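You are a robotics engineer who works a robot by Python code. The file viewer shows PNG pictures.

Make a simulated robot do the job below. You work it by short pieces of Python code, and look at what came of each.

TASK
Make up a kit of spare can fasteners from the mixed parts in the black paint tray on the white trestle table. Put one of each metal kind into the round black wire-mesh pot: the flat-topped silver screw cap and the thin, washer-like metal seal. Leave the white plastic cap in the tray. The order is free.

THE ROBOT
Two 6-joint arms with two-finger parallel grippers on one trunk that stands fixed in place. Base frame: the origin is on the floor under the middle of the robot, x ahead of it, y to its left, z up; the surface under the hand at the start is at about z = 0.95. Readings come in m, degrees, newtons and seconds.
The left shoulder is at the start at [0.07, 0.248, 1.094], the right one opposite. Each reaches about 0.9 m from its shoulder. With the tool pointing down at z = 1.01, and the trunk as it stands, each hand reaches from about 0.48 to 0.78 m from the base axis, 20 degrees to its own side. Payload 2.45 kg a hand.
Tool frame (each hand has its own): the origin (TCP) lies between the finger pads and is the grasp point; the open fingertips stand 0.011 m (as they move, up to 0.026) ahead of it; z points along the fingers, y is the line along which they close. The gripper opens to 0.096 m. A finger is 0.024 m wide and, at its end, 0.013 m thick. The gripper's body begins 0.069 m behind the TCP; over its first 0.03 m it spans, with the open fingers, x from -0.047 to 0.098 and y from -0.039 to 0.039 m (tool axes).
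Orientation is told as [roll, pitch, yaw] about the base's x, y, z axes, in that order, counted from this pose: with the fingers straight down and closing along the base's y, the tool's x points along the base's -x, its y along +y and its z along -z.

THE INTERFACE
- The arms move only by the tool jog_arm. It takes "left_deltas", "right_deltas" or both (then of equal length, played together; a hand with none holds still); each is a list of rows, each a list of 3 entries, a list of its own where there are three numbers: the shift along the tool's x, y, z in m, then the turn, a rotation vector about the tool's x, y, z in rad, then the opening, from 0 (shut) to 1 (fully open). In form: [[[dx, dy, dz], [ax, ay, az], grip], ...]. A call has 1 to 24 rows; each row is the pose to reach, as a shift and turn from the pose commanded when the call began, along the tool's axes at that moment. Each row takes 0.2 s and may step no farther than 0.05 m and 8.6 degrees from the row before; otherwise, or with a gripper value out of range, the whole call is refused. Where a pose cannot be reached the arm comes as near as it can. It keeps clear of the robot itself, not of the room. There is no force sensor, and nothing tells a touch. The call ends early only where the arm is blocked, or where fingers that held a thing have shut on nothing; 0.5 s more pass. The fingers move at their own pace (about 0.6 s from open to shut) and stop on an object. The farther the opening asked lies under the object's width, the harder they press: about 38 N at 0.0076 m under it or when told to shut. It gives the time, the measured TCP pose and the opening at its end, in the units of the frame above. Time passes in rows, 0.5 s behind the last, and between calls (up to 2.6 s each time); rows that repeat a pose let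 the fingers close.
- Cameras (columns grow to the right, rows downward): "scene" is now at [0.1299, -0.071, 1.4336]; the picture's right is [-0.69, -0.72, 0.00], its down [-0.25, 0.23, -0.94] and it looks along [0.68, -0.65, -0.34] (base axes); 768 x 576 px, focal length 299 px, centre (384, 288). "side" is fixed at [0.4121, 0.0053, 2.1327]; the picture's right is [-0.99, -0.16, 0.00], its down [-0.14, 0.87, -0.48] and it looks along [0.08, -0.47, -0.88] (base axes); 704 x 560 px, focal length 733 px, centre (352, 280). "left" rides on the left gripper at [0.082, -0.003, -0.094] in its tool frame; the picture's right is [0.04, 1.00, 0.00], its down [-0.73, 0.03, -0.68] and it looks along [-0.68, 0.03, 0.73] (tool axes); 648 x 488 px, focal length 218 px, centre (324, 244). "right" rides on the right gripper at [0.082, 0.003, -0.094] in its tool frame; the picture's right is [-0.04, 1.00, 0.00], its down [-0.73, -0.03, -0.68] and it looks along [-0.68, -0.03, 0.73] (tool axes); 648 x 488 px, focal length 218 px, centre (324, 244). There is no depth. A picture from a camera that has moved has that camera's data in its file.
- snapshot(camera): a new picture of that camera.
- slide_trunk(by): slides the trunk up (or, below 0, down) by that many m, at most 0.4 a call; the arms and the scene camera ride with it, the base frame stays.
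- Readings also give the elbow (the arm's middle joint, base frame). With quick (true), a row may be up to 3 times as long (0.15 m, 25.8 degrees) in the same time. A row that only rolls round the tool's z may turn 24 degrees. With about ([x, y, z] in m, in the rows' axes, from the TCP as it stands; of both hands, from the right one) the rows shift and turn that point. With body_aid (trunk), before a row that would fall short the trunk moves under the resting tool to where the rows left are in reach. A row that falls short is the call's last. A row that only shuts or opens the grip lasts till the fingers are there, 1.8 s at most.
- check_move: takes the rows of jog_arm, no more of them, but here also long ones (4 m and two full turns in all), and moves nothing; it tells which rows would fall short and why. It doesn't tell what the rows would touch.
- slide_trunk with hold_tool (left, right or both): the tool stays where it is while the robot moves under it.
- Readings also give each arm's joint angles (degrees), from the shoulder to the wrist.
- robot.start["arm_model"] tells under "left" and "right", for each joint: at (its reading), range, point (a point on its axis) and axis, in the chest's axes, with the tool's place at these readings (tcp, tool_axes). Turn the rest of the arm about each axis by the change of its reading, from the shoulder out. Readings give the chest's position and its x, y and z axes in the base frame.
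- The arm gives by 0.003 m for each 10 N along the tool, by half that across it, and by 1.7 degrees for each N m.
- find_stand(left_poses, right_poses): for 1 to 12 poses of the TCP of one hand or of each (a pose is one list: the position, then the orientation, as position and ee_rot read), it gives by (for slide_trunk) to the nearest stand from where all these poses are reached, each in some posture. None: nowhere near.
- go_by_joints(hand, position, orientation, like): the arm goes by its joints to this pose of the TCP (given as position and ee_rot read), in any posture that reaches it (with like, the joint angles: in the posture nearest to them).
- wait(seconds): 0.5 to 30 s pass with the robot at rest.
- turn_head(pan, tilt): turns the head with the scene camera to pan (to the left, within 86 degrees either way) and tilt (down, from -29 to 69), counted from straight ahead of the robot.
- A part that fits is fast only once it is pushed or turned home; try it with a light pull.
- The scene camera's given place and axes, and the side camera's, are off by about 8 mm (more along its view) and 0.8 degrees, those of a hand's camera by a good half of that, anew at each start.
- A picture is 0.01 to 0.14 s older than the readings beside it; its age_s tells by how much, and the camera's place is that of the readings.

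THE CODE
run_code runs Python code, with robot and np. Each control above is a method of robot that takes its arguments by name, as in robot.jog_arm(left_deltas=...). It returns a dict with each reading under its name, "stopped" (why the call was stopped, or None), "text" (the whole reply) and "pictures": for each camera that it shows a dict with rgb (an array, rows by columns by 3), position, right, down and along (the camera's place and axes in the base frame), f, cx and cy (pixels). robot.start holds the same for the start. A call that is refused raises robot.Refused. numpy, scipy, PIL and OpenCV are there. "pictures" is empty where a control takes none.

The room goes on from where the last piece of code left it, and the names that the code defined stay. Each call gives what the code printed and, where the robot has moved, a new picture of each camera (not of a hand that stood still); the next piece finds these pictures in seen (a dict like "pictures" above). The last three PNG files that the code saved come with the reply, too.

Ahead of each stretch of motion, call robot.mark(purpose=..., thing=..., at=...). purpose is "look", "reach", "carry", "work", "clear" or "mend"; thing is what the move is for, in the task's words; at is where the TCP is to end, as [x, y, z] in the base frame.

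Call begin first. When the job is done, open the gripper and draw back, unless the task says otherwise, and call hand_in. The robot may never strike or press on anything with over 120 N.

Request:
begin()

```text
The code runs in /workdir/runs/start0.
time: 0.0
left_position: [0.5653, 0.2484, 1.2667]
left_ee_rot: [0.0, 0.1, 0.0]
left_finger_gap: 0.096
left_joint angles: [156.3, 0.0, 0.0, 63.0, 0.0, -93.1, 0.0]
left_elbow: [0.2501, 0.2483, 1.4246]
right_position: [0.5639, -0.2483, 1.3234]
right_ee_rot: [0.0, 0.1, 0.0]
right_finger_gap: 0.0962
right_joint angles: [152.9, 0.0, 0.0, 46.5, 0.0, -106.3, 0.0]
right_elbow: [0.2716, -0.2481, 1.4172]
trunk travel left (down, up): [-0.578, 0.262]
chest position: [0.0051, -0.0001, 1.0929]
chest axes: [[1.0, 0.0, -0.0037], [0.0, 1.0, 0.0], [0.0037, 0.0, 1.0]]
head pan, tilt: [-43.6, 19.9]
at 0 s; pictures: scene, right, left, side
```

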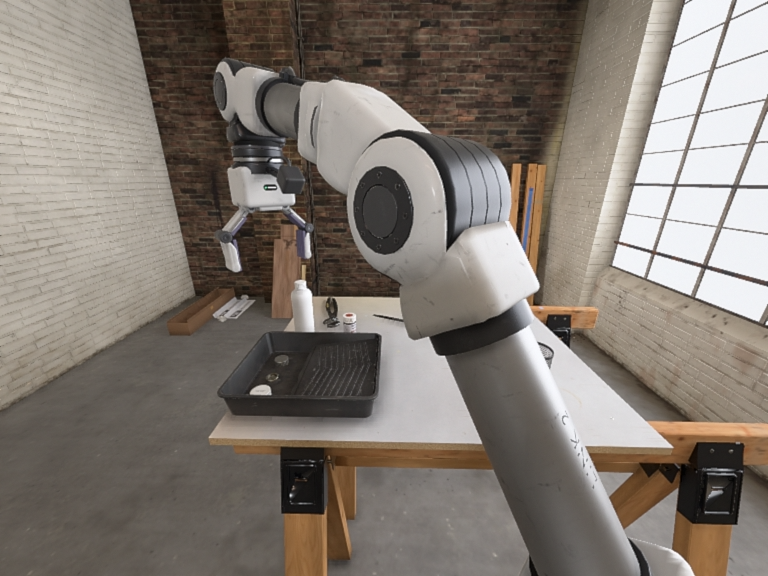

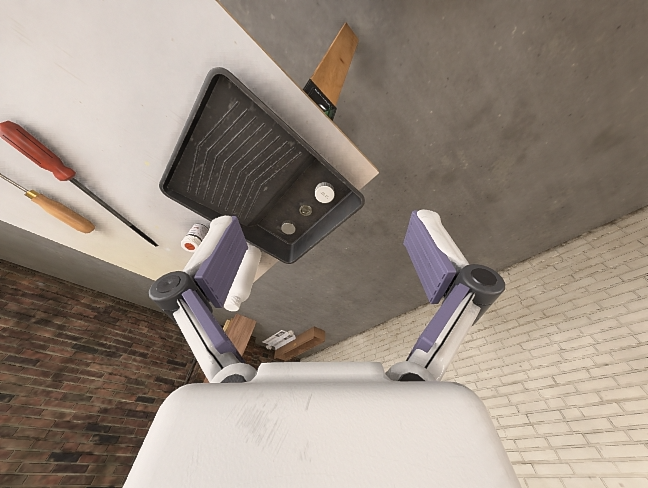

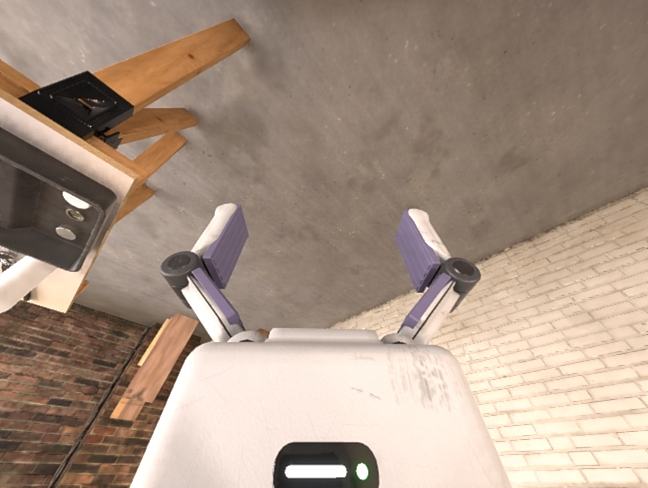

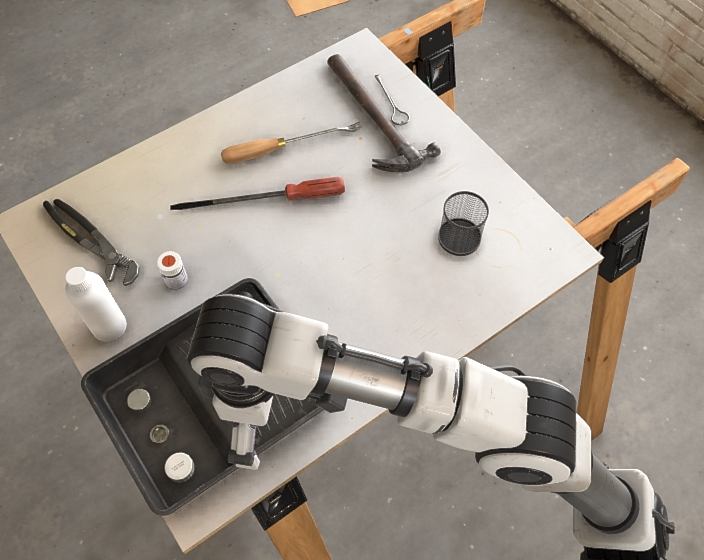

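```python
from PIL import Image
import json
S=robot.start
print({k:v for k,v in S.items() if k not in('pictures','text')})
P0=S['pictures']
for k,p in P0.items():
    print(k,{a:b for a,b in p.items() if a!='rgb'},p['rgb'].shape)
def crop(p,box,s,name):
    im=Image.fromarray(p['rgb'].astype(np.uint8)).crop(box)
    im=im.resize((im.width*s,im.height*s),Image.BICUBIC); im.save(name)
crop(P0['side'],(100,360,240,500),7,'a.png')
crop(P0['right'],(260,160,370,270),9,'b.png')
crop(P0['scene'],(210,320,390,430),6,'c.png')
```

```text
{'stopped': None, 'time': 0.0, 'left_position': [0.5653, 0.2484, 1.2667], 'left_ee_rot': [0.0, 0.1, 0.0], 'left_finger_gap': 0.096, 'left_joint angles': [156.3, 0.0, 0.0, 63.0, 0.0, -93.1, 0.0], 'left_elbow': [0.2501, 0.2483, 1.4246], 'right_position': [0.5639, -0.2483, 1.3234], 'right_ee_rot': [0.0, 0.1, 0.0], 'right_finger_gap': 0.0962, 'right_joint angles': [152.9, 0.0, 0.0, 46.5, 0.0, -106.3, 0.0], 'right_elbow': [0.2716, -0.2481, 1.4172], 'trunk travel left (down, up)': [-0.578, 0.262], 'chest position': [0.0051, -0.0001, 1.0929], 'chest axes': [[1.0, 0.0, -0.0037], [0.0, 1.0, 0.0], [0.0037, 0.0, 1.0]], 'head pan, tilt': [-43.6, 19.9], 'arm_model': {'left': {'at': [156.28, 0.0, 0.0, 63.01, 0.0, -93.12, 0.0], 'range': [[-66.0, 170.0], [-23.0, 147.0], [0.0, 0.0], [2.0, 144.0], [-164.0, 164.0], [-115.0, 115.0], [-172.0, 172.0]], 'point': [[0.066, 0.1759, 0.0005], [0.066, 0.2482, 0.0005], [0.1109, 0.2483, 0.1039], [0.2443, 0.2483, 0.3327], [0.3418, 0.2483, 0.3697], [0.553, 0.2483, 0.3826], [0.5534, 0.2483, 0.3276]], 'axis': [[0.0, -1.0, 0.0], [-0.917, 0.0, 0.3989], [0.0, 0.0, 0.0], [0.0, 1.0, -0.0001], [-0.9982, 0.0, -0.0607], [0.0, -1.0, 0.0], [-0.0063, 0.0, 1.0]], 'slides': [False, False, False, False, False, False, False], 'tcp': [0.5543, 0.2483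, 0.176], 'tool_axes': [[-1.0, 0.0, -0.0063], [0.0, 1.0, 0.0], [0.0063, 0.0, -1.0]]}, 'right': {'at': [152.91, 0.01, 0.0, 46.45, 0.0, -106.3, 0.0], 'range': [[-66.0, 170.0], [-23.0, 147.0], [0.0, 0.0], [2.0, 144.0], [-164.0, 164.0], [-115.0, 115.0], [-172.0, 172.0]], 'point': [[0.066, -0.1759, 0.0005], [0.066, -0.2482, 0.0005], [0.1169, -0.2482, 0.1011], [0.2635, -0.2482, 0.3217], [0.35, -0.2483, 0.3799], [0.5528, -0.2483, 0.4406], [0.5531, -0.2483, 0.3856]], 'axis': [[0.0, -1.0, 0.0], [0.8919, 0.0, -0.4522], [0.0, 0.0, 0.0], [0.0, 1.0, 0.0001], [0.958, -0.0001, 0.2868], [-0.0001, -1.0, 0.0], [0.0063, 0.0, -1.0]], 'slides': [False, False, False, False, False, False, False], 'tcp': [0.5541, -0.2483, 0.234], 'tool_axes': [[-1.0, 0.0001, -0.0063], [0.0001, 1.0, 0.0], [0.0063, 0.0, -1.0]]}}}
scene {'position': array([ 0.1299, -0.071 ,  1.4336]), 'right': array([-0.69  , -0.7238,  0.0025]), 'down': array([-0.25  ,  0.235 , -0.9393]), 'along': array([ 0.6793, -0.6487, -0.3431]), 'f': 298.8, 'cx': 384.0, 'cy': 288.0, 'age_s': 0.048} (576, 768, 3)
right {'position': array([ 0.4827, -0.2444,  1.4175]), 'right': array([ 3.970e-02,  9.992e-01, -5.000e-04]), 'down': array([ 0.7342, -0.0289,  0.6784]), 'along': array([ 0.6778, -0.0273, -0.7347]), 'f': 217.5, 'cx': 324.0, 'cy': 244.0, 'age_s': 0.036} (488, 648, 3)
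left {'position': array([0.4816, 0.2463, 1.358 ]), 'right': array([-3.980e-02,  9.992e-01,  4.000e-04]), 'down': array([0.7339, 0.0288, 0.6787]), 'along': array([ 0.6781,  0.0273, -0.7345]), 'f': 217.5, 'cx': 324.0, 'cy': 244.0, 'age_s': 0.045} (488, 648, 3)
side {'position': array([0.4121, 0.0053, 2.1327]), 'right': array([-0.9871, -0.16  ,  0.    ]), 'down': array([-0.1405,  0.8666, -0.4787]), 'along': array([ 0.0766, -0.4726, -0.878 ]), 'f': 732.6, 'cx': 352.0, 'cy': 280.0, 'age_s': 0.044} (560, 704, 3)
at 0 s; pictures: a.png, b.png, c.png
```

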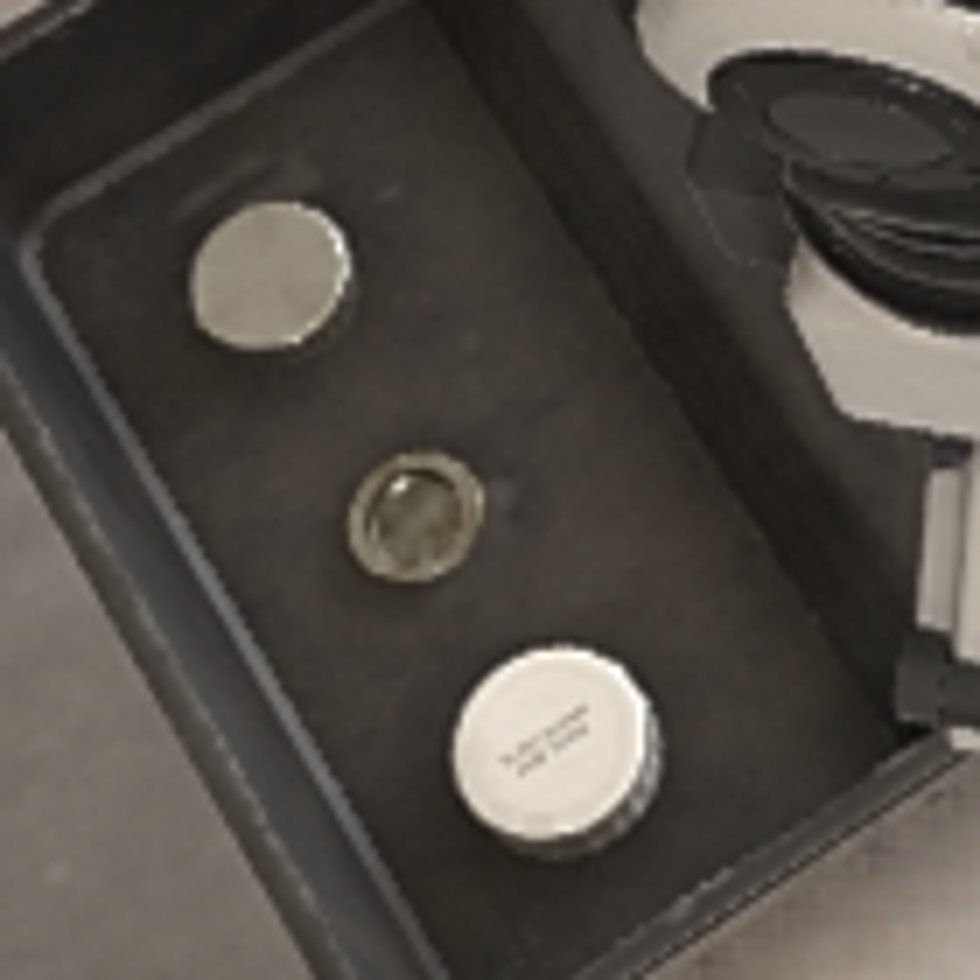

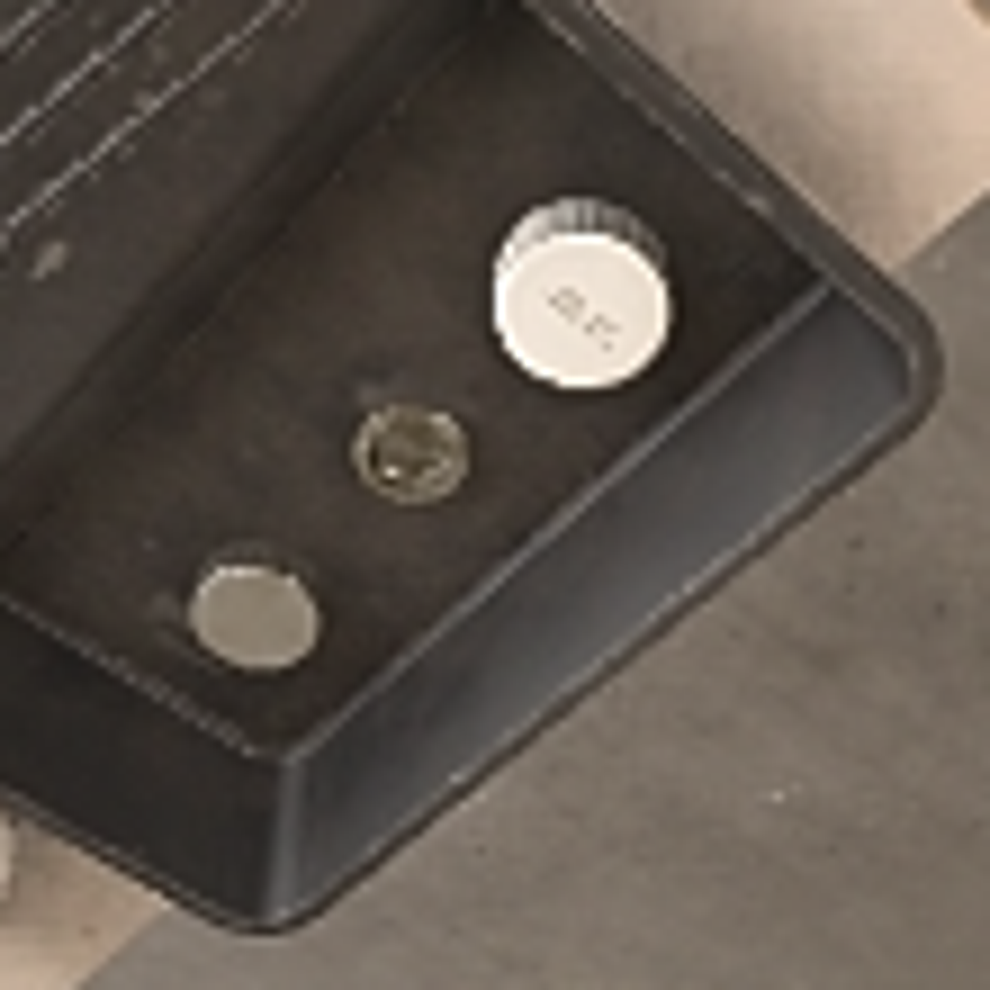

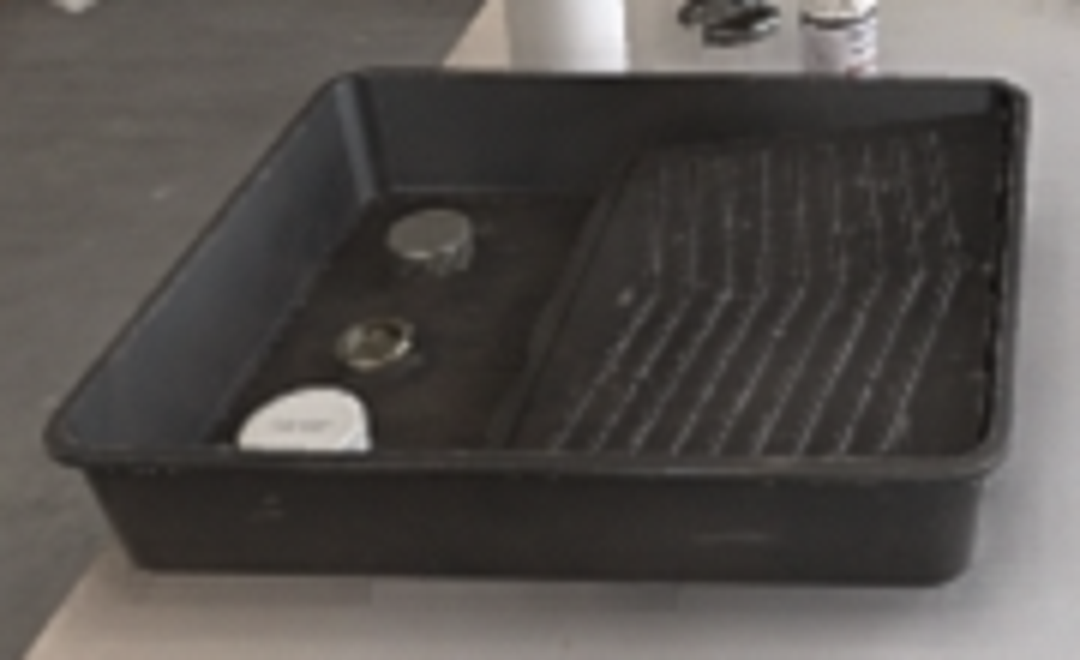

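```python
def ray(p,u,v):
    d=p['along']+p['right']*(u-p['cx'])/p['f']+p['down']*(v-p['cy'])/p['f']
    return np.array(p['position']),d/np.linalg.norm(d)
def proj(p,X):
    d=np.array(X)-p['position']; z=d@p['along']
    return np.array([p['cx']+p['f']*(d@p['right'])/z,p['cy']+p['f']*(d@p['down'])/z])
def tri(obs):
    A=np.zeros((3,3));b=np.zeros(3)
    for p,u,v in obs:
        o,d=ray(p,u,v);M=np.eye(3)-np.outer(d,d);A+=M;b+=M@o
    X=np.linalg.solve(A,b)
    return X,[np.round(proj(p,X)-[u,v],1) for p,u,v in obs]
def onz(p,u,v,z):
    o,d=ray(p,u,v);return o+d*(z-o[2])/d[2]
np.set_printoptions(precision=4,suppress=True)
sd,rt,sc,lf=P0['side'],P0['right'],P0['scene'],P0['left']
print('cap',tri([(sd,138.9,399.3),(rt,288.1,228.6),(sc,281.7,358.8)]))
print('seal',tri([(sd,100+417/7,360+516/7),(rt,260+411/9,160+453/9),(sc,210+376/6,320+341/6)]))
print('white',tri([(sd,100+551/7,360+745/7),(rt,260+583/9,160+310/9),(sc,210+303/6,320+425/6)]))
print('table corner',tri([(sd,184,553),(rt,379,172),(sc,209,437),(lf,137,178)]))
crop(lf,(0,130,160,290),6,'a.png')
crop(sd,(410,170,520,280),9,'b.png')
crop(sc,(500,310,600,400),9,'c.png')
```

```text
cap (array([ 0.8272, -0.3477,  0.9745]), [array([ 0.2, -4.7]), array([ 1.3, -1.9]), array([-1.6, -0.1])])
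seal (array([ 0.7799, -0.2991,  0.9651]), [array([ 0.1, -4.7]), array([ 1. , -1.7]), array([-2. ,  0.3])])
white (array([ 0.7316, -0.2501,  0.9771]), [array([-0.1, -5.1]), array([ 1.2, -1.6]), array([-2.2,  0.8])])
table corner (array([ 0.6984, -0.1277,  0.9457]), [array([-1.9, -4.7]), array([ 0.7, -1.3]), array([-3.4,  4.3]), array([-2.2,  1. ])])
at 0 s; pictures: a.png, b.png, c.png
```

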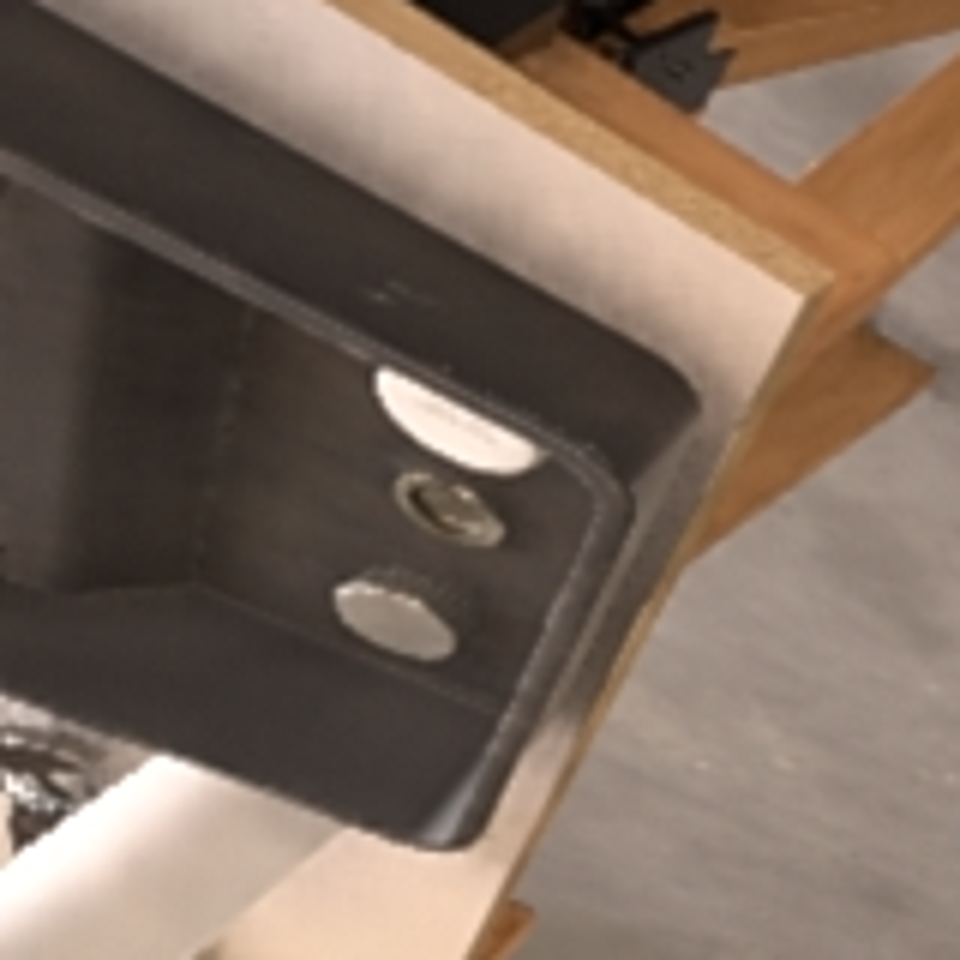

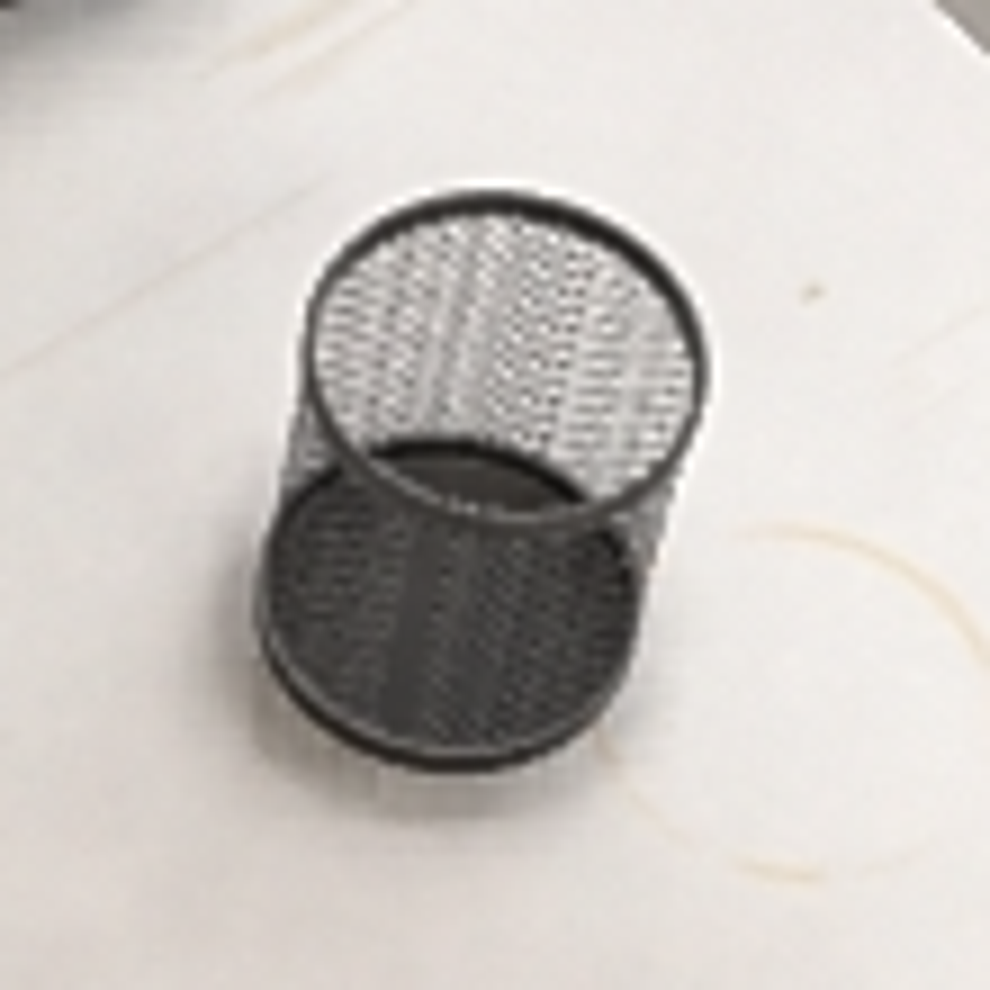

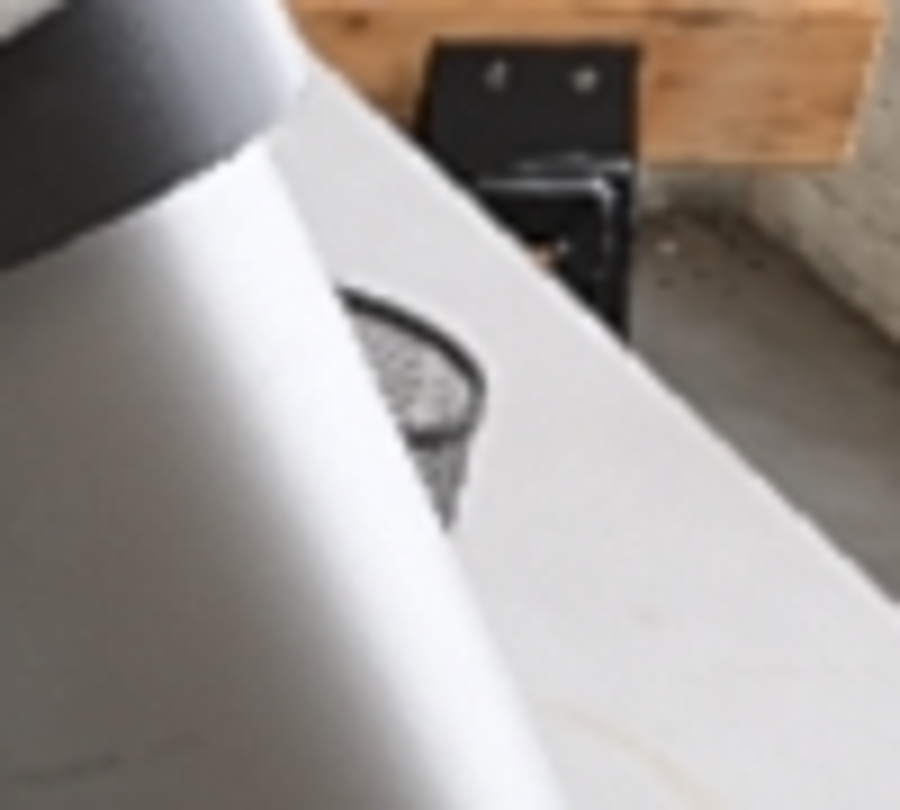

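```python
B=onz(sd,460,237.2,0.953);print('pot base',B)
for z in (1.02,1.03,1.04,1.05,1.06): print(z,onz(sd,466.3,210,z), np.linalg.norm(onz(sd,410+303/9,208,z)-onz(sd,410+712/9,212,z)))
for n,(u,v) in dict(c1=(184,553),c2=(603,259),c3=(366,28)).items(): print(n,onz(sd,u,v,0.95))
print(tri([(sd,603,259),(sc,672,447)]))
print('tray rim', tri([(sd,160,515),(rt,364.5,200),(sc,218,393)]),tri([(sd,81,380),(rt,290,264),(sc,266,332)]))
print('tray floor corner',tri([(sd,100+30/7,360+250/7),(rt,260+282/9,160+765/9),(sc,210+372/6,320+192/6)]))
print('white bottle top',tri([(sd,76,275),(rt,231,305),(sc,300,282)]))
# sizes
for n,a,b,z in (('cap',(190,285),(355,265),.9745),('seal',(347,525),(487,508),.965),('white',(452,755),(650,735),.977)):
    print(n,np.linalg.norm(onz(sd,100+a[0]/7,360+a[1]/7,z)-onz(sd,100+b[0]/7,360+b[1]/7,z)))
for yaw in (-45,0,45,-90):
  for nm,pos in (('cap',[0.827,-0.348,0.975]),('seal',[0.78,-0.299,0.975]),('pot',[B[0],B[1],1.06])):
    try: print(yaw,nm,robot.find_stand(right_poses=[pos+[0,0,yaw]])['text'])
    except Exception as e: print(yaw,nm,e)
```

```text
pot base [ 0.3278 -0.7536  0.953 ]
1.02 [ 0.3266 -0.7706  1.02  ] 0.08274369465297339
1.03 [ 0.3273 -0.7637  1.03  ] 0.0820000647917982
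1.04 [ 0.3281 -0.7567  1.04  ] 0.08125643493062287
1.05 [ 0.3289 -0.7497  1.05  ] 0.08051280506944762
1.06 [ 0.3296 -0.7427  1.06  ] 0.0797691752082723
c1 [ 0.6927 -0.1212  0.95  ]
c2 [ 0.0596 -0.7504  0.95  ]
c3 [ 0.588  -1.2776  0.95  ]
(array([ 0.0665, -0.7337,  0.9769]), [array([ 0.6, -0.1]), array([-0.9, -0.1])])
tray rim (array([ 0.7267, -0.1668,  1.0193]), [array([ 0.5, -5.2]), array([ 1.2, -0.5]), array([-2.3,  1.5])]) (array([ 0.9104, -0.3485,  1.0237]), [array([ 0.5, -4.2]), array([ 1.6, -1.4]), array([-1. , -0.2])])
tray floor corner (array([ 0.8886, -0.3474,  0.9689]), [array([ 0.2, -5.4]), array([ 1.7, -2.2]), array([-1.6, -0.4])])
white bottle top (array([ 0.9206, -0.4742,  1.1415]), [array([ 1.8, -3.1]), array([ 1.8, -0.4]), array([-0.6,  0. ])])
cap 0.038611296496861146
seal 0.032323955625861156
white 0.044348221555625705
-45 cap by: None
-45 seal by: None
-45 pot by: None
0 cap by: None
0 seal by: None
0 pot by: None
45 cap by: None
45 seal by: None
45 pot by: None
-90 cap by: None
-90 seal by: None
-90 pot by: None
at 0 s; pictures: scene, side
```

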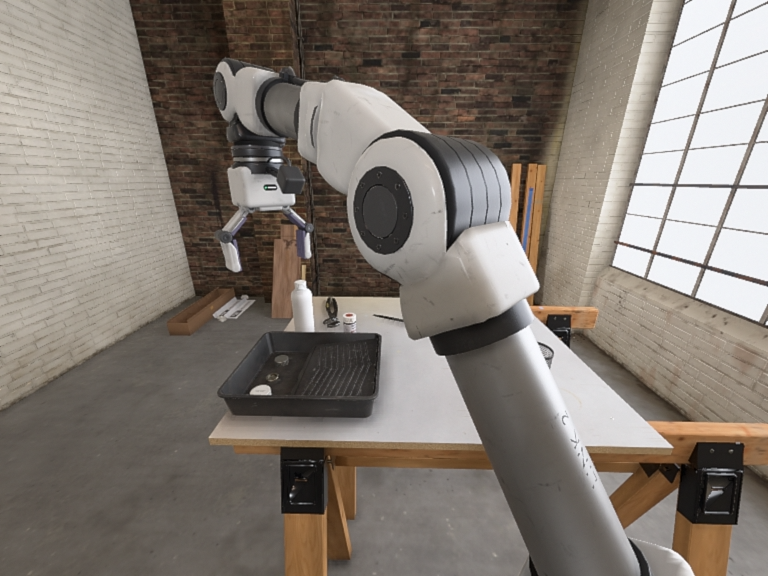

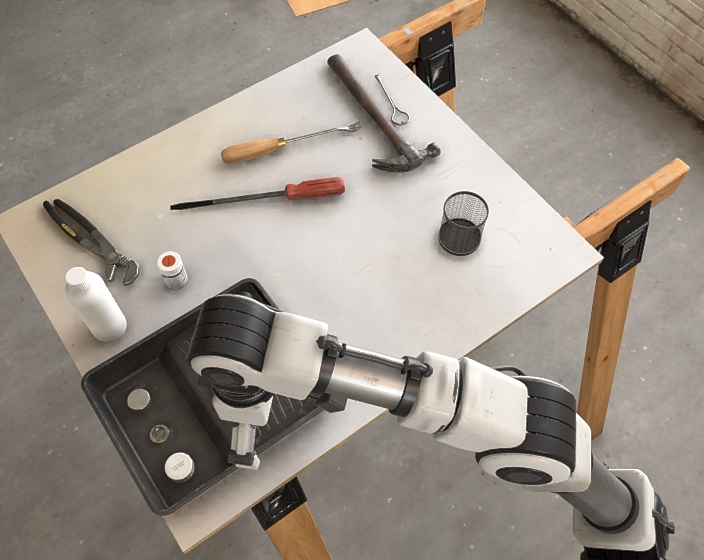

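```python
from scipy.spatial.transform import Rotation as Ro
from scipy.optimize import least_squares
print(robot.find_stand(right_poses=[[0.5639,-0.2483,1.3234,0,0,0]]))
print(robot.find_stand(right_poses=[[0.65,-0.2483,1.02,0,0,0]])['text'])
AM=S['arm_model']['right']
R0=np.diag([-1.,1,-1])
def Rof(rpy): return Ro.from_euler('xyz',rpy,degrees=True).as_matrix()@R0
def rpyof(R): return Ro.from_matrix(R@R0.T).as_euler('xyz',degrees=True)
CH=np.array(S['chest position']);CA=np.array(S['chest axes']).T
def fk(q,ch=CH,pts=False):
    R=np.eye(3);t=np.zeros(3);P=[]
    for i in range(7):
        a=np.array(AM['axis'][i]);p=np.array(AM['point'][i])
        P.append(ch+CA@(R@p+t))
        if np.linalg.norm(a)<.5: continue
        Ri=Ro.from_rotvec(a/np.linalg.norm(a)*np.radians(q[i]-AM['at'][i])).as_matrix()
        t=t+R@(p-Ri@p);R=R@Ri
    X=ch+CA@(R@np.array(AM['tcp'])+t);RR=CA@R@np.array(AM['tool_axes']).T
    return (X,RR,np.array(P)) if pts else (X,RR)
print(fk(S['right_joint angles']))
idx=[0,1,3,4,5,6];rg=np.array(AM['range'])
def ik(X,R,q0,ch=CH):
    def f(x):
        q=np.zeros(7);q[idx]=x;p,r=fk(q,ch)
        return np.r_[p-X,0.3*Ro.from_matrix(r@R.T).as_rotvec()]
    s=least_squares(f,np.clip(np.array(q0)[idx],rg[idx,0]+.01,rg[idx,1]-.01),bounds=(rg[idx,0],rg[idx,1]))
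    q=np.zeros(7);q[idx]=s.x;return q,np.linalg.norm(s.fun)
for dz in (-0.2,-0.1,0,0.1,0.2):
  for nm,pos in (('cap',[0.827,-0.348,0.975]),('seal',[0.78,-0.299,0.975]),('pot',[B[0],B[1],1.06])):
    q,e=ik(np.array(pos),Rof([0,0,-45]),S['right_joint angles'],CH+[0,0,dz]);print(dz,nm,q.round(0),round(e,4))
```

```text
{'stopped': None, 'text': 'by: 0.2', 'by': 0.2, 'pictures': {}}
by: 0.1
(array([ 0.56  , -0.2483,  1.3245]), array([[-1.    ,  0.    ,  0.0016],
       [ 0.    ,  1.    , -0.0002],
       [-0.0016, -0.0002, -1.    ]]))
-0.2 cap [116.   7.   0.  10.  -3. -95.  38.] 0.1045
-0.2 seal [ 117.    4.    0.   10.   -2. -100.   41.] 0.0647
-0.2 pot [ 167.   50.    0.   31.  -55. -115.   -1.] 0.0
-0.1 cap [109.   7.   0.  10.  -2. -90.  38.] 0.0791
-0.1 seal [110.   4.   0.  10.  -1. -95.  41.] 0.0377
-0.1 pot [ 170.   58.    0.   45.  -60. -107.    6.] 0.0274
0 cap [102.   7.   0.  10.  -2. -84.  38.] 0.0641
0 seal [102.   4.   0.  10.  -1. -89.  41.] 0.0217
0 pot [ 170.   67.    0.   54.  -65. -100.   12.] 0.0448
0.1 cap [ 94.   8.   0.  10.  -0. -77.  38.] 0.0599
0.1 seal [ 94.   4.   0.  10.  -0. -82.  41.] 0.0173
0.1 pot [170.  77.   0.  61. -73. -93.  17.] 0.049
0.2 cap [ 86.   7.   0.  10.   1. -69.  37.] 0.067
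0.2 seal [ 86.   4.   0.  10.   0. -73.  41.] 0.0245
0.2 pot [170.  88.   0.  66. -83. -86.  21.] 0.0426
at 0 s; pictures: scene, side
```

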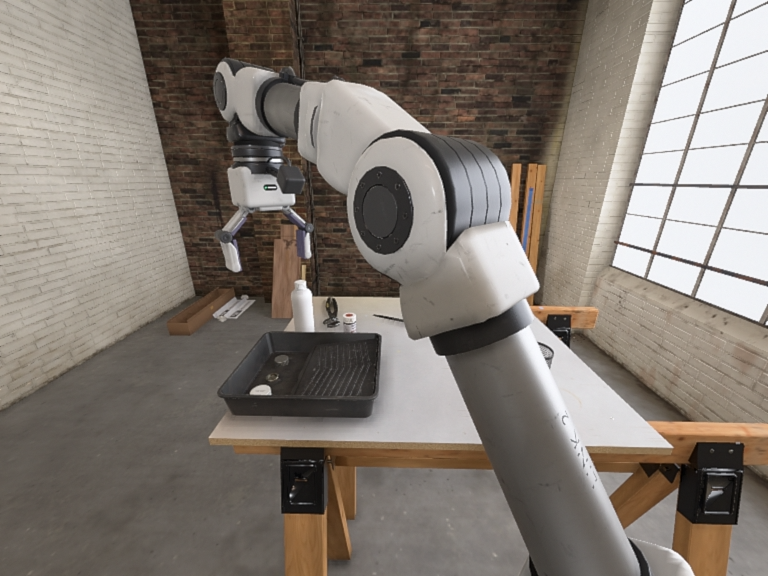

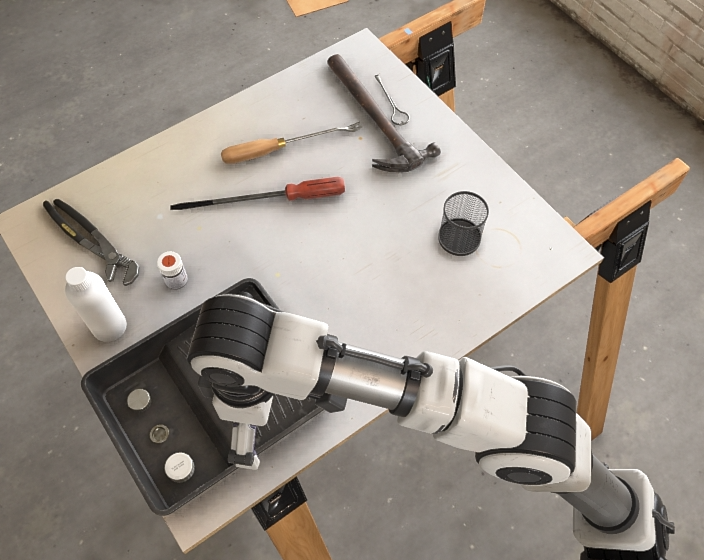

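```python
def Rlean(yaw,tilt,dirn):
    # tool yawed, then leaned so that the fingers point toward heading dirn
    d=np.radians(dirn);ax=np.array([np.sin(d),-np.cos(d),0])
    return Ro.from_rotvec(ax*np.radians(tilt)).as_matrix()@Rof([0,0,yaw])
print(Rlean(0,30,0)[:,2])
def ikz(X,zdir,q0,ch):
    ii=[0,1,3,4,5]
    def f(x):
        q=np.zeros(7);q[ii]=x;p,r=fk(q,ch)
        return np.r_[p-X,0.3*(r[:,2]-zdir)]
    s=least_squares(f,np.array(q0)[ii],bounds=(rg[ii,0]+3,rg[ii,1]-3),max_nfev=40)
    q=np.zeros(7);q[ii]=s.x;return q,np.linalg.norm(s.fun)
import time;t=time.time()
for dz in (-0.25,-0.15,-0.05,0.05,0.15,0.25):
    ch=CH+[0,0,dz]
    for nm,pos in (('cap',[0.822,-0.348,0.985]),('seal',[0.777,-0.299,0.985])):
        for tl in range(0,60,2):
            q,e=ikz(np.array(pos),Rlean(0,tl,-7)[:,2],[120,5,0,40,0,-60,0],ch)
            if e<5e-4 and q[3]>22: print(dz,nm,tl,q.round(0));break
    done=False
    for tl in range(0,40,4):
        for dn in range(-180,180,45):
            q,e=ikz(np.array([B[0],B[1],1.05]),Rlean(0,tl,dn)[:,2],[150,55,0,50,-50,-90,0],ch)
            if e<5e-4: print(dz,'pot',tl,dn,q.round(0));done=True
        if done:break
print(time.time()-t)
```

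```text
[ 0.5    0.    -0.866]
-0.25 cap 42 [126.   7.   0.  22.  -4. -61.   0.]
-0.25 seal 30 [129.   3.   0.  25.  -4. -74.   0.]
-0.15 cap 32 [121.   7.   0.  26.  -4. -62.   0.]
-0.15 seal 20 [124.   4.   0.  30.  -3. -74.   0.]
-0.05 cap 24 [111.   8.   0.  23.  -3. -65.   0.]
-0.05 seal 12 [116.   4.   0.  30.  -2. -74.   0.]
-0.05 pot 20 -180 [ 167.   62.    0.   57.  -70. -111.    0.]
0.05 cap 22 [106.   8.   0.  29.  -2. -55.   0.]
0.05 seal 8 [107.   4.   0.  29.  -2. -70.   0.]
0.05 pot 20 135 [ 163.   71.    0.   53.  -61. -106.    0.]
0.15 cap 22 [ 96.   8.   0.  26.  -1. -48.   0.]
0.15 seal 8 [ 99.   4.   0.  29.  -1. -62.   0.]
0.15 pot 20 -180 [162.  78.   0.  69. -80. -96.   0.]
0.15 pot 20 135 [154.  76.   0.  57. -60. -95.   0.]
0.25 cap 28 [ 87.   8.   0.  26.   1. -33.   0.]
0.25 seal 12 [ 89.   4.   0.  27.  -1. -50.   0.]
0.25 pot 12 135 [155.  86.   0.  65. -72. -81.   0.]
5.776051998138428
at 0 s; pictures: none, as the robot has not moved
```

```python
def cropg(p,box,s,name,g=0.6):
    im=Image.fromarray((255*(p['rgb']/255.)**g).astype(np.uint8)).crop(box)
    im=im.resize((im.width*s,im.height*s),Image.BICUBIC); im.save(name)
cropg(sc,(200,130,330,290),7,'a.png',0.8)
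cropg(rt,(150,55,390,275),5,'b.png')
cropg(sd,(70,265,350,560),4,'c.png')
```

```text
at 0 s; pictures: a.png, b.png, c.png
```

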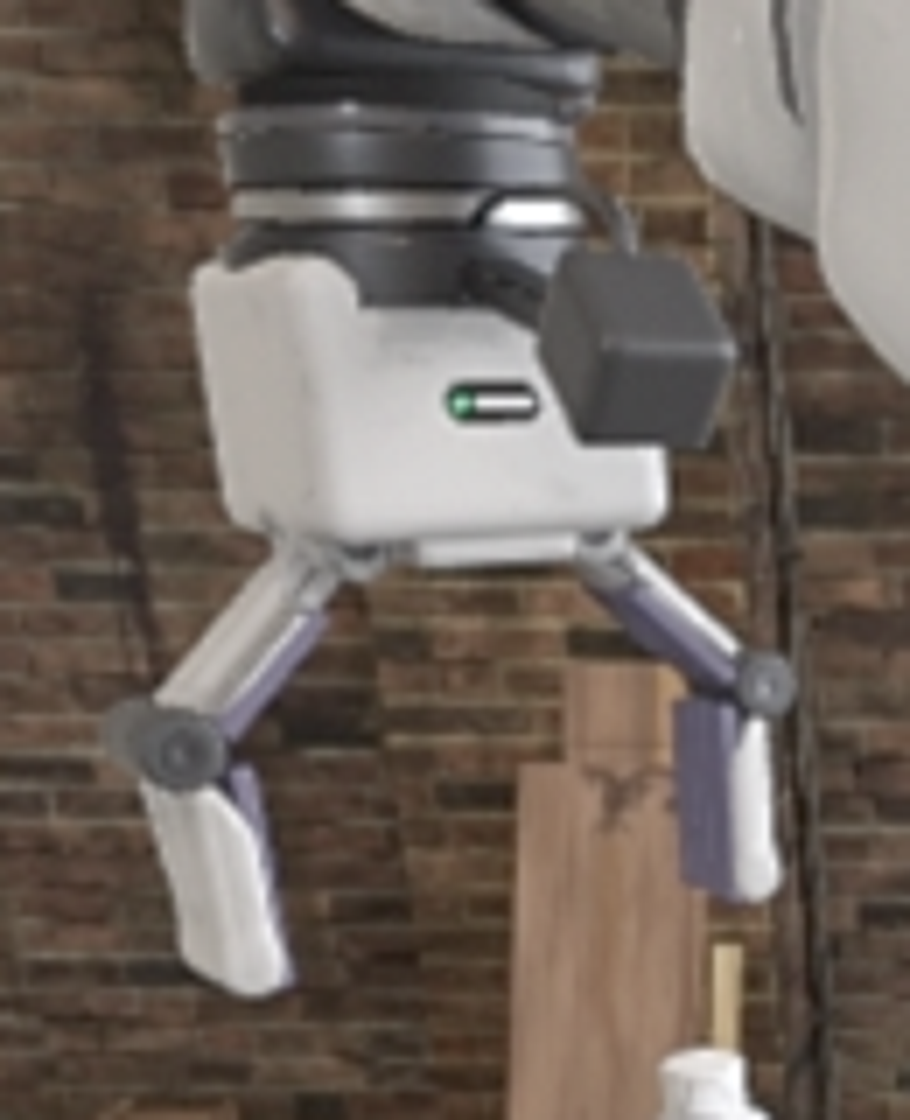

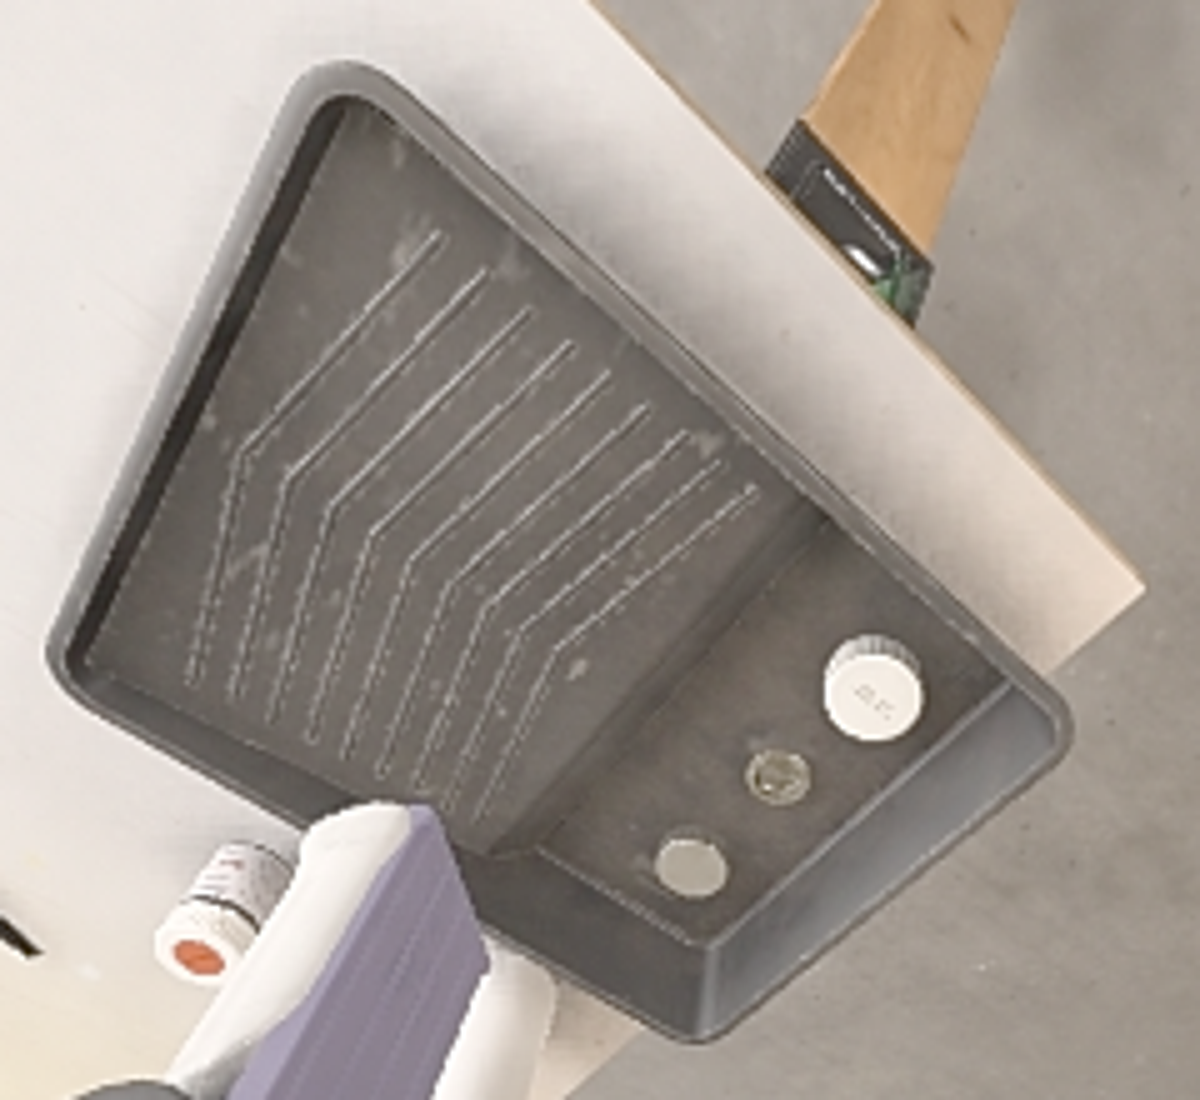

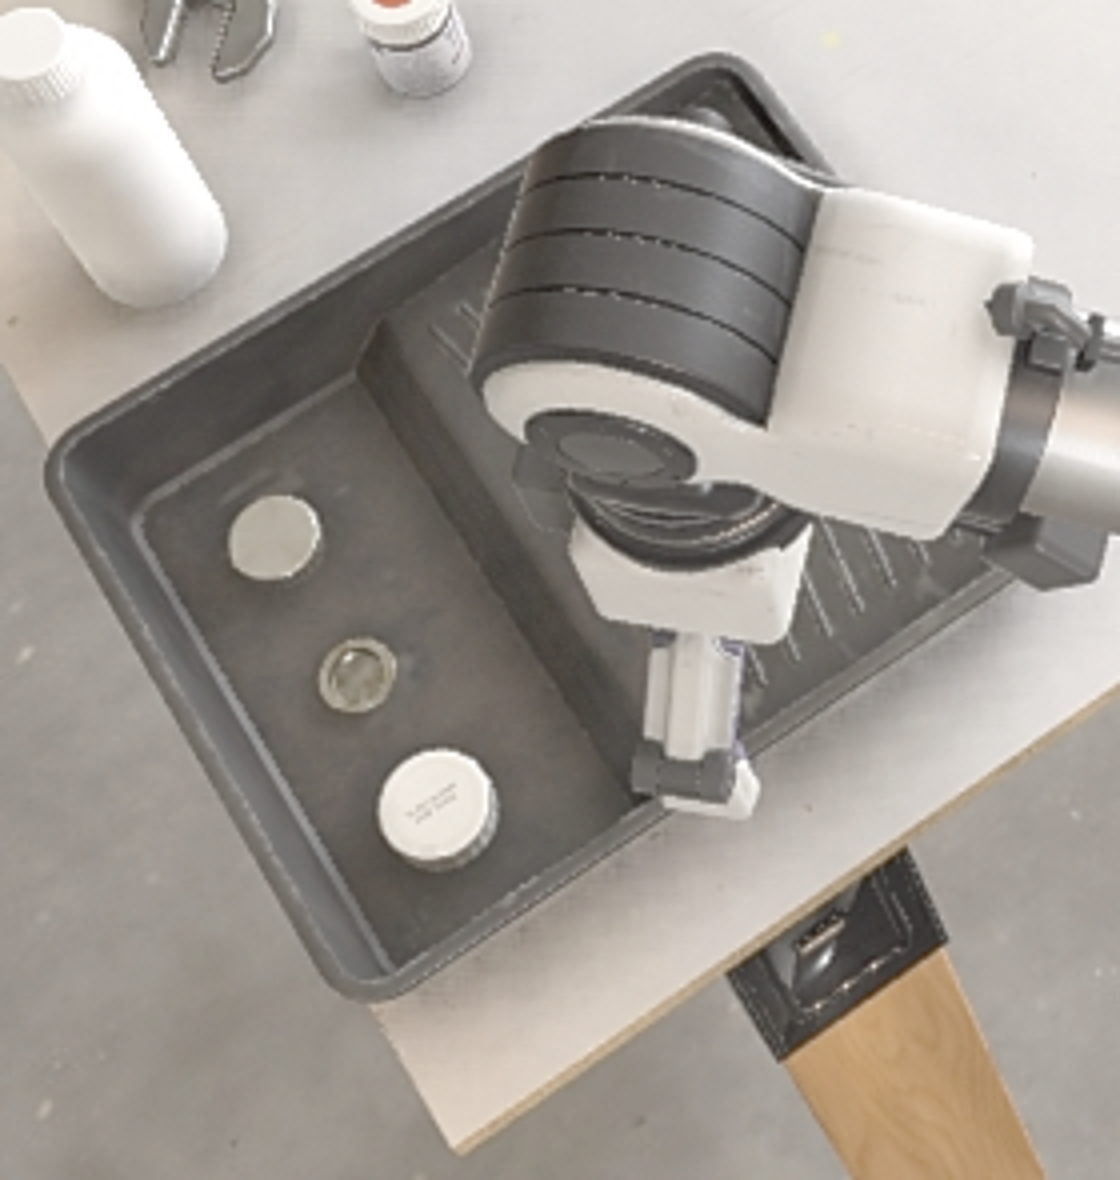

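```python
OBS=[] # (name,camname,pic,u,v,sigma)
def add(n,c,p,u,v,s=0.5): OBS.append((n,c,p,u,v,s))
def sdx(n,x,y,s=.6): add(n,'side',sd,70+x/4,265+y/4,s)
def rtx(n,x,y,s=.6): add(n,'right',rt,150+x/5,55+y/5,s)
def scx(n,x,y,s=.6): add(n,'scene',sc,210+x/6,320+y/6,s)
def lfx(n,x,y,s=.6): add(n,'left',lf,x/6,130+y/6,s)
sdx('cap',274.5,537.5,.4);rtx('cap',690.5,868,.4);scx('cap',430,233,.4);lfx('cap',395,619,.5)
sdx('seal',358,675,.4);rtx('seal',778,777,.4);scx('seal',376,341,.4);lfx('seal',449,510,.5)
sdx('white',434.5,805.5,.4);rtx('white',874,697.5,.4)
sdx('tc',457,1148,1);rtx('tc',1143,590,.7);lfx('tc',806,297,.7);add('tc','scene',sc,209,437,1)
sdx('fc',140,515,1);rtx('fc',708,943,.7);scx('fc',375,194,1)
sdx('f2',357,372,1);rtx('f2',540,850,.8);lfx('f2',195,582,1)
sdx('r1',383,318,1);rtx('r1',490,853,1);scx('r1',640,147,1.5)
rtx('blob',577,667);scx('blob',626,297)
rtx('rib9',238,462);scx('rib9',962,266,1)
rtx('pill',197,957);add('pill','side',sd,169,260.5);add('pill','scene',sc,349.5,314.5,.7)
rtx('sdtip',40,950,1);add('sdtip','side',sd,170.5,207.5,1);add('sdtip','scene',sc,373,315,1)
CAMS=['side','scene','right','left']
def corr(p,e):
    M=np.array([p['right'],p['down'],p['along']]).T
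    u,_,vt=np.linalg.svd(M);M=u@vt
    M2=M@Ro.from_rotvec(e[3:]).as_matrix()
    q=dict(p);q.update(position=np.array(p['position'])+M@e[:3],right=M2[:,0],down=M2[:,1],along=M2[:,2]);return q
EXTRA=[]
def bundle(show=True):
    global E,PT
    names=sorted({o[0] for o in OBS})
    x0=np.r_[np.zeros(24),np.concatenate([tri([(o[2],o[3],o[4]) for o in OBS if o[0]==n])[0] for n in names])]
    pri=np.concatenate([np.r_[np.array([.005,.005,.009])*k,[np.radians(.5)*k]*3] for k in (1,1,.55,.55)])
    def f(x):
        r=[x[:24]/pri];e={c:x[6*i:6*i+6] for i,c in enumerate(CAMS)};pt={n:x[24+3*i:27+3*i] for i,n in enumerate(names)}
        cache={}
        for n,c,p,u,v,s in OBS:
            if id(p) not in cache: cache[id(p)]=corr(p,e[c])
            r.append((proj(cache[id(p)],pt[n])-[u,v])/s)
        for g in EXTRA: r.append(np.atleast_1d(g(e,pt)))
        return np.concatenate(r)
    s=least_squares(f,x0,x_scale=0.01,loss='soft_l1',f_scale=2)
    C=np.sqrt(np.diag(np.linalg.inv(s.jac.T@s.jac)))
    E={c:s.x[6*i:6*i+6] for i,c in enumerate(CAMS)};PT={n:s.x[24+3*i:27+3*i] for i,n in enumerate(names)}
    if show:
        for c in CAMS: print(c,(E[c][:3]*1e3).round(1),np.degrees(E[c][3:]).round(2))
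        for i,n in enumerate(names): print(n,PT[n],(C[24+3*i:27+3*i]*1e3).round(1),'res',[round(float(np.linalg.norm(proj(corr(o[2],E[o[1]]),PT[n])-[o[3],o[4]])),1) for o in OBS if o[0]==n])
bundle()
for dz in (0.12,0.16,0.2,0.24):
    ch=CH+[0.004,0,dz]
    for nm in ('cap','seal'):
        for tl in range(0,60,1):
            zd=Rlean(0,tl,-7)[:,2]
            q,e=ikz(np.r_[PT[nm][:2],0.966]-0.022*zd,zd,[120,5,0,40,0,-60,0],ch)
            if e<5e-4 and q[3]>20: print(dz,nm,tl,q.round(0));break
    for z in (1.05,1.11):
      done=False
      for tl in range(0,40,2):
        for dn in (90,110,130,150,170,190):
            q,e=ikz(np.array([B[0],B[1],z]),Rlean(0,tl,dn)[:,2],[150,70,0,50,-60,-90,0],ch)
            if e<5e-4: print(dz,'pot',z,tl,dn,q.round(0));done=True
        if done:break
```

```text
side [-0.2 -1.9 -1.9] [ 0.33 -0.15  0.15]
scene [-0.8  0.2 -4.4] [-0.07 -0.08  0.1 ]
right [ 0.5 -1.4  2.5] [ 0.14  0.07 -0.05]
left [-0.6  1.  -1.3] [-0.07 -0.1  -0.07]
blob [ 0.7115 -0.3811  0.9808] [5.  4.3 6.5] res [0.2, 0.2]
cap [ 0.8358 -0.3513  0.9664] [5.1 4.  5.9] res [0.1, 0.3, 0.1, 0.1]
f2 [ 0.8283 -0.4325  0.9555] [5.5 5.  6.7] res [0.9, 0.5, 0.4]
fc [ 0.8977 -0.353   0.9584] [6.3 4.4 7.2] res [0.7, 0.3, 0.4]
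pill [ 0.839  -0.5905  1.0225] [5.8 6.1 6.5] res [0.2, 0.2, 0.2]
r1 [ 0.8145 -0.4501  0.9785] [6.  5.4 8.2] res [0.2, 0.5, 0.5]
rib9 [ 0.616  -0.485   0.9943] [4.3 5.6 7.4] res [0.0, 0.1]
sdtip [ 0.8977 -0.7458  0.9494] [7.5 9.2 9.1] res [0.4, 0.2, 0.5]
seal [ 0.7868 -0.3018  0.9586] [4.7 3.7 5.7] res [0.1, 0.1, 0.2, 0.1]
tc [ 0.6997 -0.1302  0.9494] [4.  3.2 5.5] res [0.2, 0.1, 0.2, 0.3]
white [ 0.7382 -0.2521  0.9692] [4.6 3.4 6.7] res [0.1, 0.1]
0.12 cap 21 [ 97.   8.   0.  22.  -1. -54.   0.]
0.12 seal 7 [ 98.   4.   0.  22.  -1. -69.   0.]
0.12 pot 1.05 18 150 [ 167.   79.    0.   63.  -74. -101.    0.]
0.12 pot 1.11 20 130 [ 165.   74.    0.   54.  -63. -107.    0.]
0.12 pot 1.11 20 150 [ 165.   72.    0.   58.  -67. -106.    0.]
0.16 cap 22 [ 94.   8.   0.  22.  -0. -50.   0.]
0.16 seal 8 [ 96.   4.   0.  25.  -1. -64.   0.]
0.16 pot 1.05 18 130 [164.  82.   0.  60. -69. -97.   0.]
0.16 pot 1.05 18 150 [161.  80.   0.  63. -72. -96.   0.]
0.16 pot 1.05 18 170 [166.  82.   0.  68. -81. -98.   0.]
0.16 pot 1.11 20 130 [ 164.   77.    0.   56.  -64. -103.    0.]
0.16 pot 1.11 20 150 [ 163.   75.    0.   60.  -68. -102.    0.]
0.16 pot 1.11 20 170 [ 167.   76.    0.   66.  -77. -103.    0.]
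0.2 cap 24 [ 91.   8.   0.  24.   0. -43.   0.]
0.2 seal 9 [ 92.   4.   0.  23.  -1. -60.   0.]
0.2 pot 1.05 16 130 [164.  86.   0.  62. -74. -93.   0.]
0.2 pot 1.05 16 150 [160.  83.   0.  65. -74. -90.   0.]
0.2 pot 1.05 16 170 [166.  86.   0.  69. -85. -94.   0.]
0.2 pot 1.11 18 130 [ 167.   82.    0.   60.  -70. -100.    0.]
0.2 pot 1.11 18 150 [165.  80.   0.  63. -73. -99.   0.]
0.24 cap 26 [ 86.   8.   0.  21.   1. -39.   0.]
0.24 seal 11 [ 89.   4.   0.  24.  -1. -54.   0.]
0.24 pot 1.05 14 130 [156.  86.   0.  63. -70. -84.   0.]
0.24 pot 1.05 14 150 [152.  83.   0.  65. -71. -82.   0.]
0.24 pot 1.05 14 170 [158.  86.   0.  69. -81. -84.   0.]
0.24 pot 1.11 16 150 [167.  85.   0.  65. -79. -96.   0.]
at 0 s; pictures: none, as the robot has not moved
```

```python
Rcap=Rlean(-7,25,-7);Rseal=Rlean(-5,11,-5);Rpot=Rlean(-30,22,150)
def pose6(X,R): return [float(v) for v in np.r_[X,rpyof(R)]]
Gcap=np.r_[PT['cap'][:2],0.960]+[0.004,0,0]-0.0254*Rcap[:,2]
Gseal=np.r_[PT['seal'][:2],0.9565]+[0.004,0,0]-0.0258*Rseal[:,2]
sdc=corr(sd,E['side']);B=onz(sdc,460,237.2,0.953);print(B)
for z in (1.03,1.04,1.05):print(onz(sdc,466.3,210,z))
Gpot=np.r_[B[:2],1.035]-0.0254*Rpot[:,2]
ps=[pose6(Gcap,Rcap),pose6(Gcap+[0,0,.1],Rcap),pose6(Gseal,Rseal),pose6(Gpot,Rpot),pose6(Gpot+[0,0,.06],Rpot)]
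for p in ps:
    print(np.round(p,3),robot.find_stand(right_poses=[p])['text'],ik(np.array(p[:3]),Rof(p[3:]),[120,40,0,50,-30,-80,0],CH+[.004,0,.14]))
print(robot.find_stand(right_poses=ps)['text'])
```

```text
[ 0.3322 -0.7643  0.953 ]
[ 0.3313 -0.7743  1.03  ]
[ 0.332  -0.7673  1.04  ]
[ 0.3328 -0.7603  1.05  ]
[  0.829  -0.35    0.983   0.    -25.     -7.   ] by: None (array([ 99.7242,   8.0117,   0.    ,  33.0328,  -1.2627, -41.5947,
        -0.4326]), np.float64(2.6903178858913905e-10))
[  0.829  -0.35    1.083   0.    -25.     -7.   ] by: None (array([109.0081,   8.0619,   0.    ,  34.6064,  -2.7751, -49.2331,
         0.1435]), np.float64(1.3430921554341446e-08))
[  0.786  -0.301   0.982   0.    -11.     -5.   ] by: None (array([101.4069,   4.3769,   0.    ,  34.207 ,  -1.1777, -56.1614,
         1.1926]), np.float64(2.3190657649289164e-08))
[  0.34   -0.769   1.059   0.     22.    -30.   ] by: 0.2 (array([140.677 ,  68.1996,   0.    ,  49.208 , -52.1707, -94.7344,
        -8.9849]), np.float64(9.700131466555252e-13))
[  0.34   -0.769   1.119   0.     22.    -30.   ] by: 0.2 (array([ 147.1217,   66.3422,    0.    ,   46.9703,  -54.8289, -102.0981,
         -9.4199]), np.float64(2.1511361364466052e-13))
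by: None
at 0 s; pictures: scene, side
```

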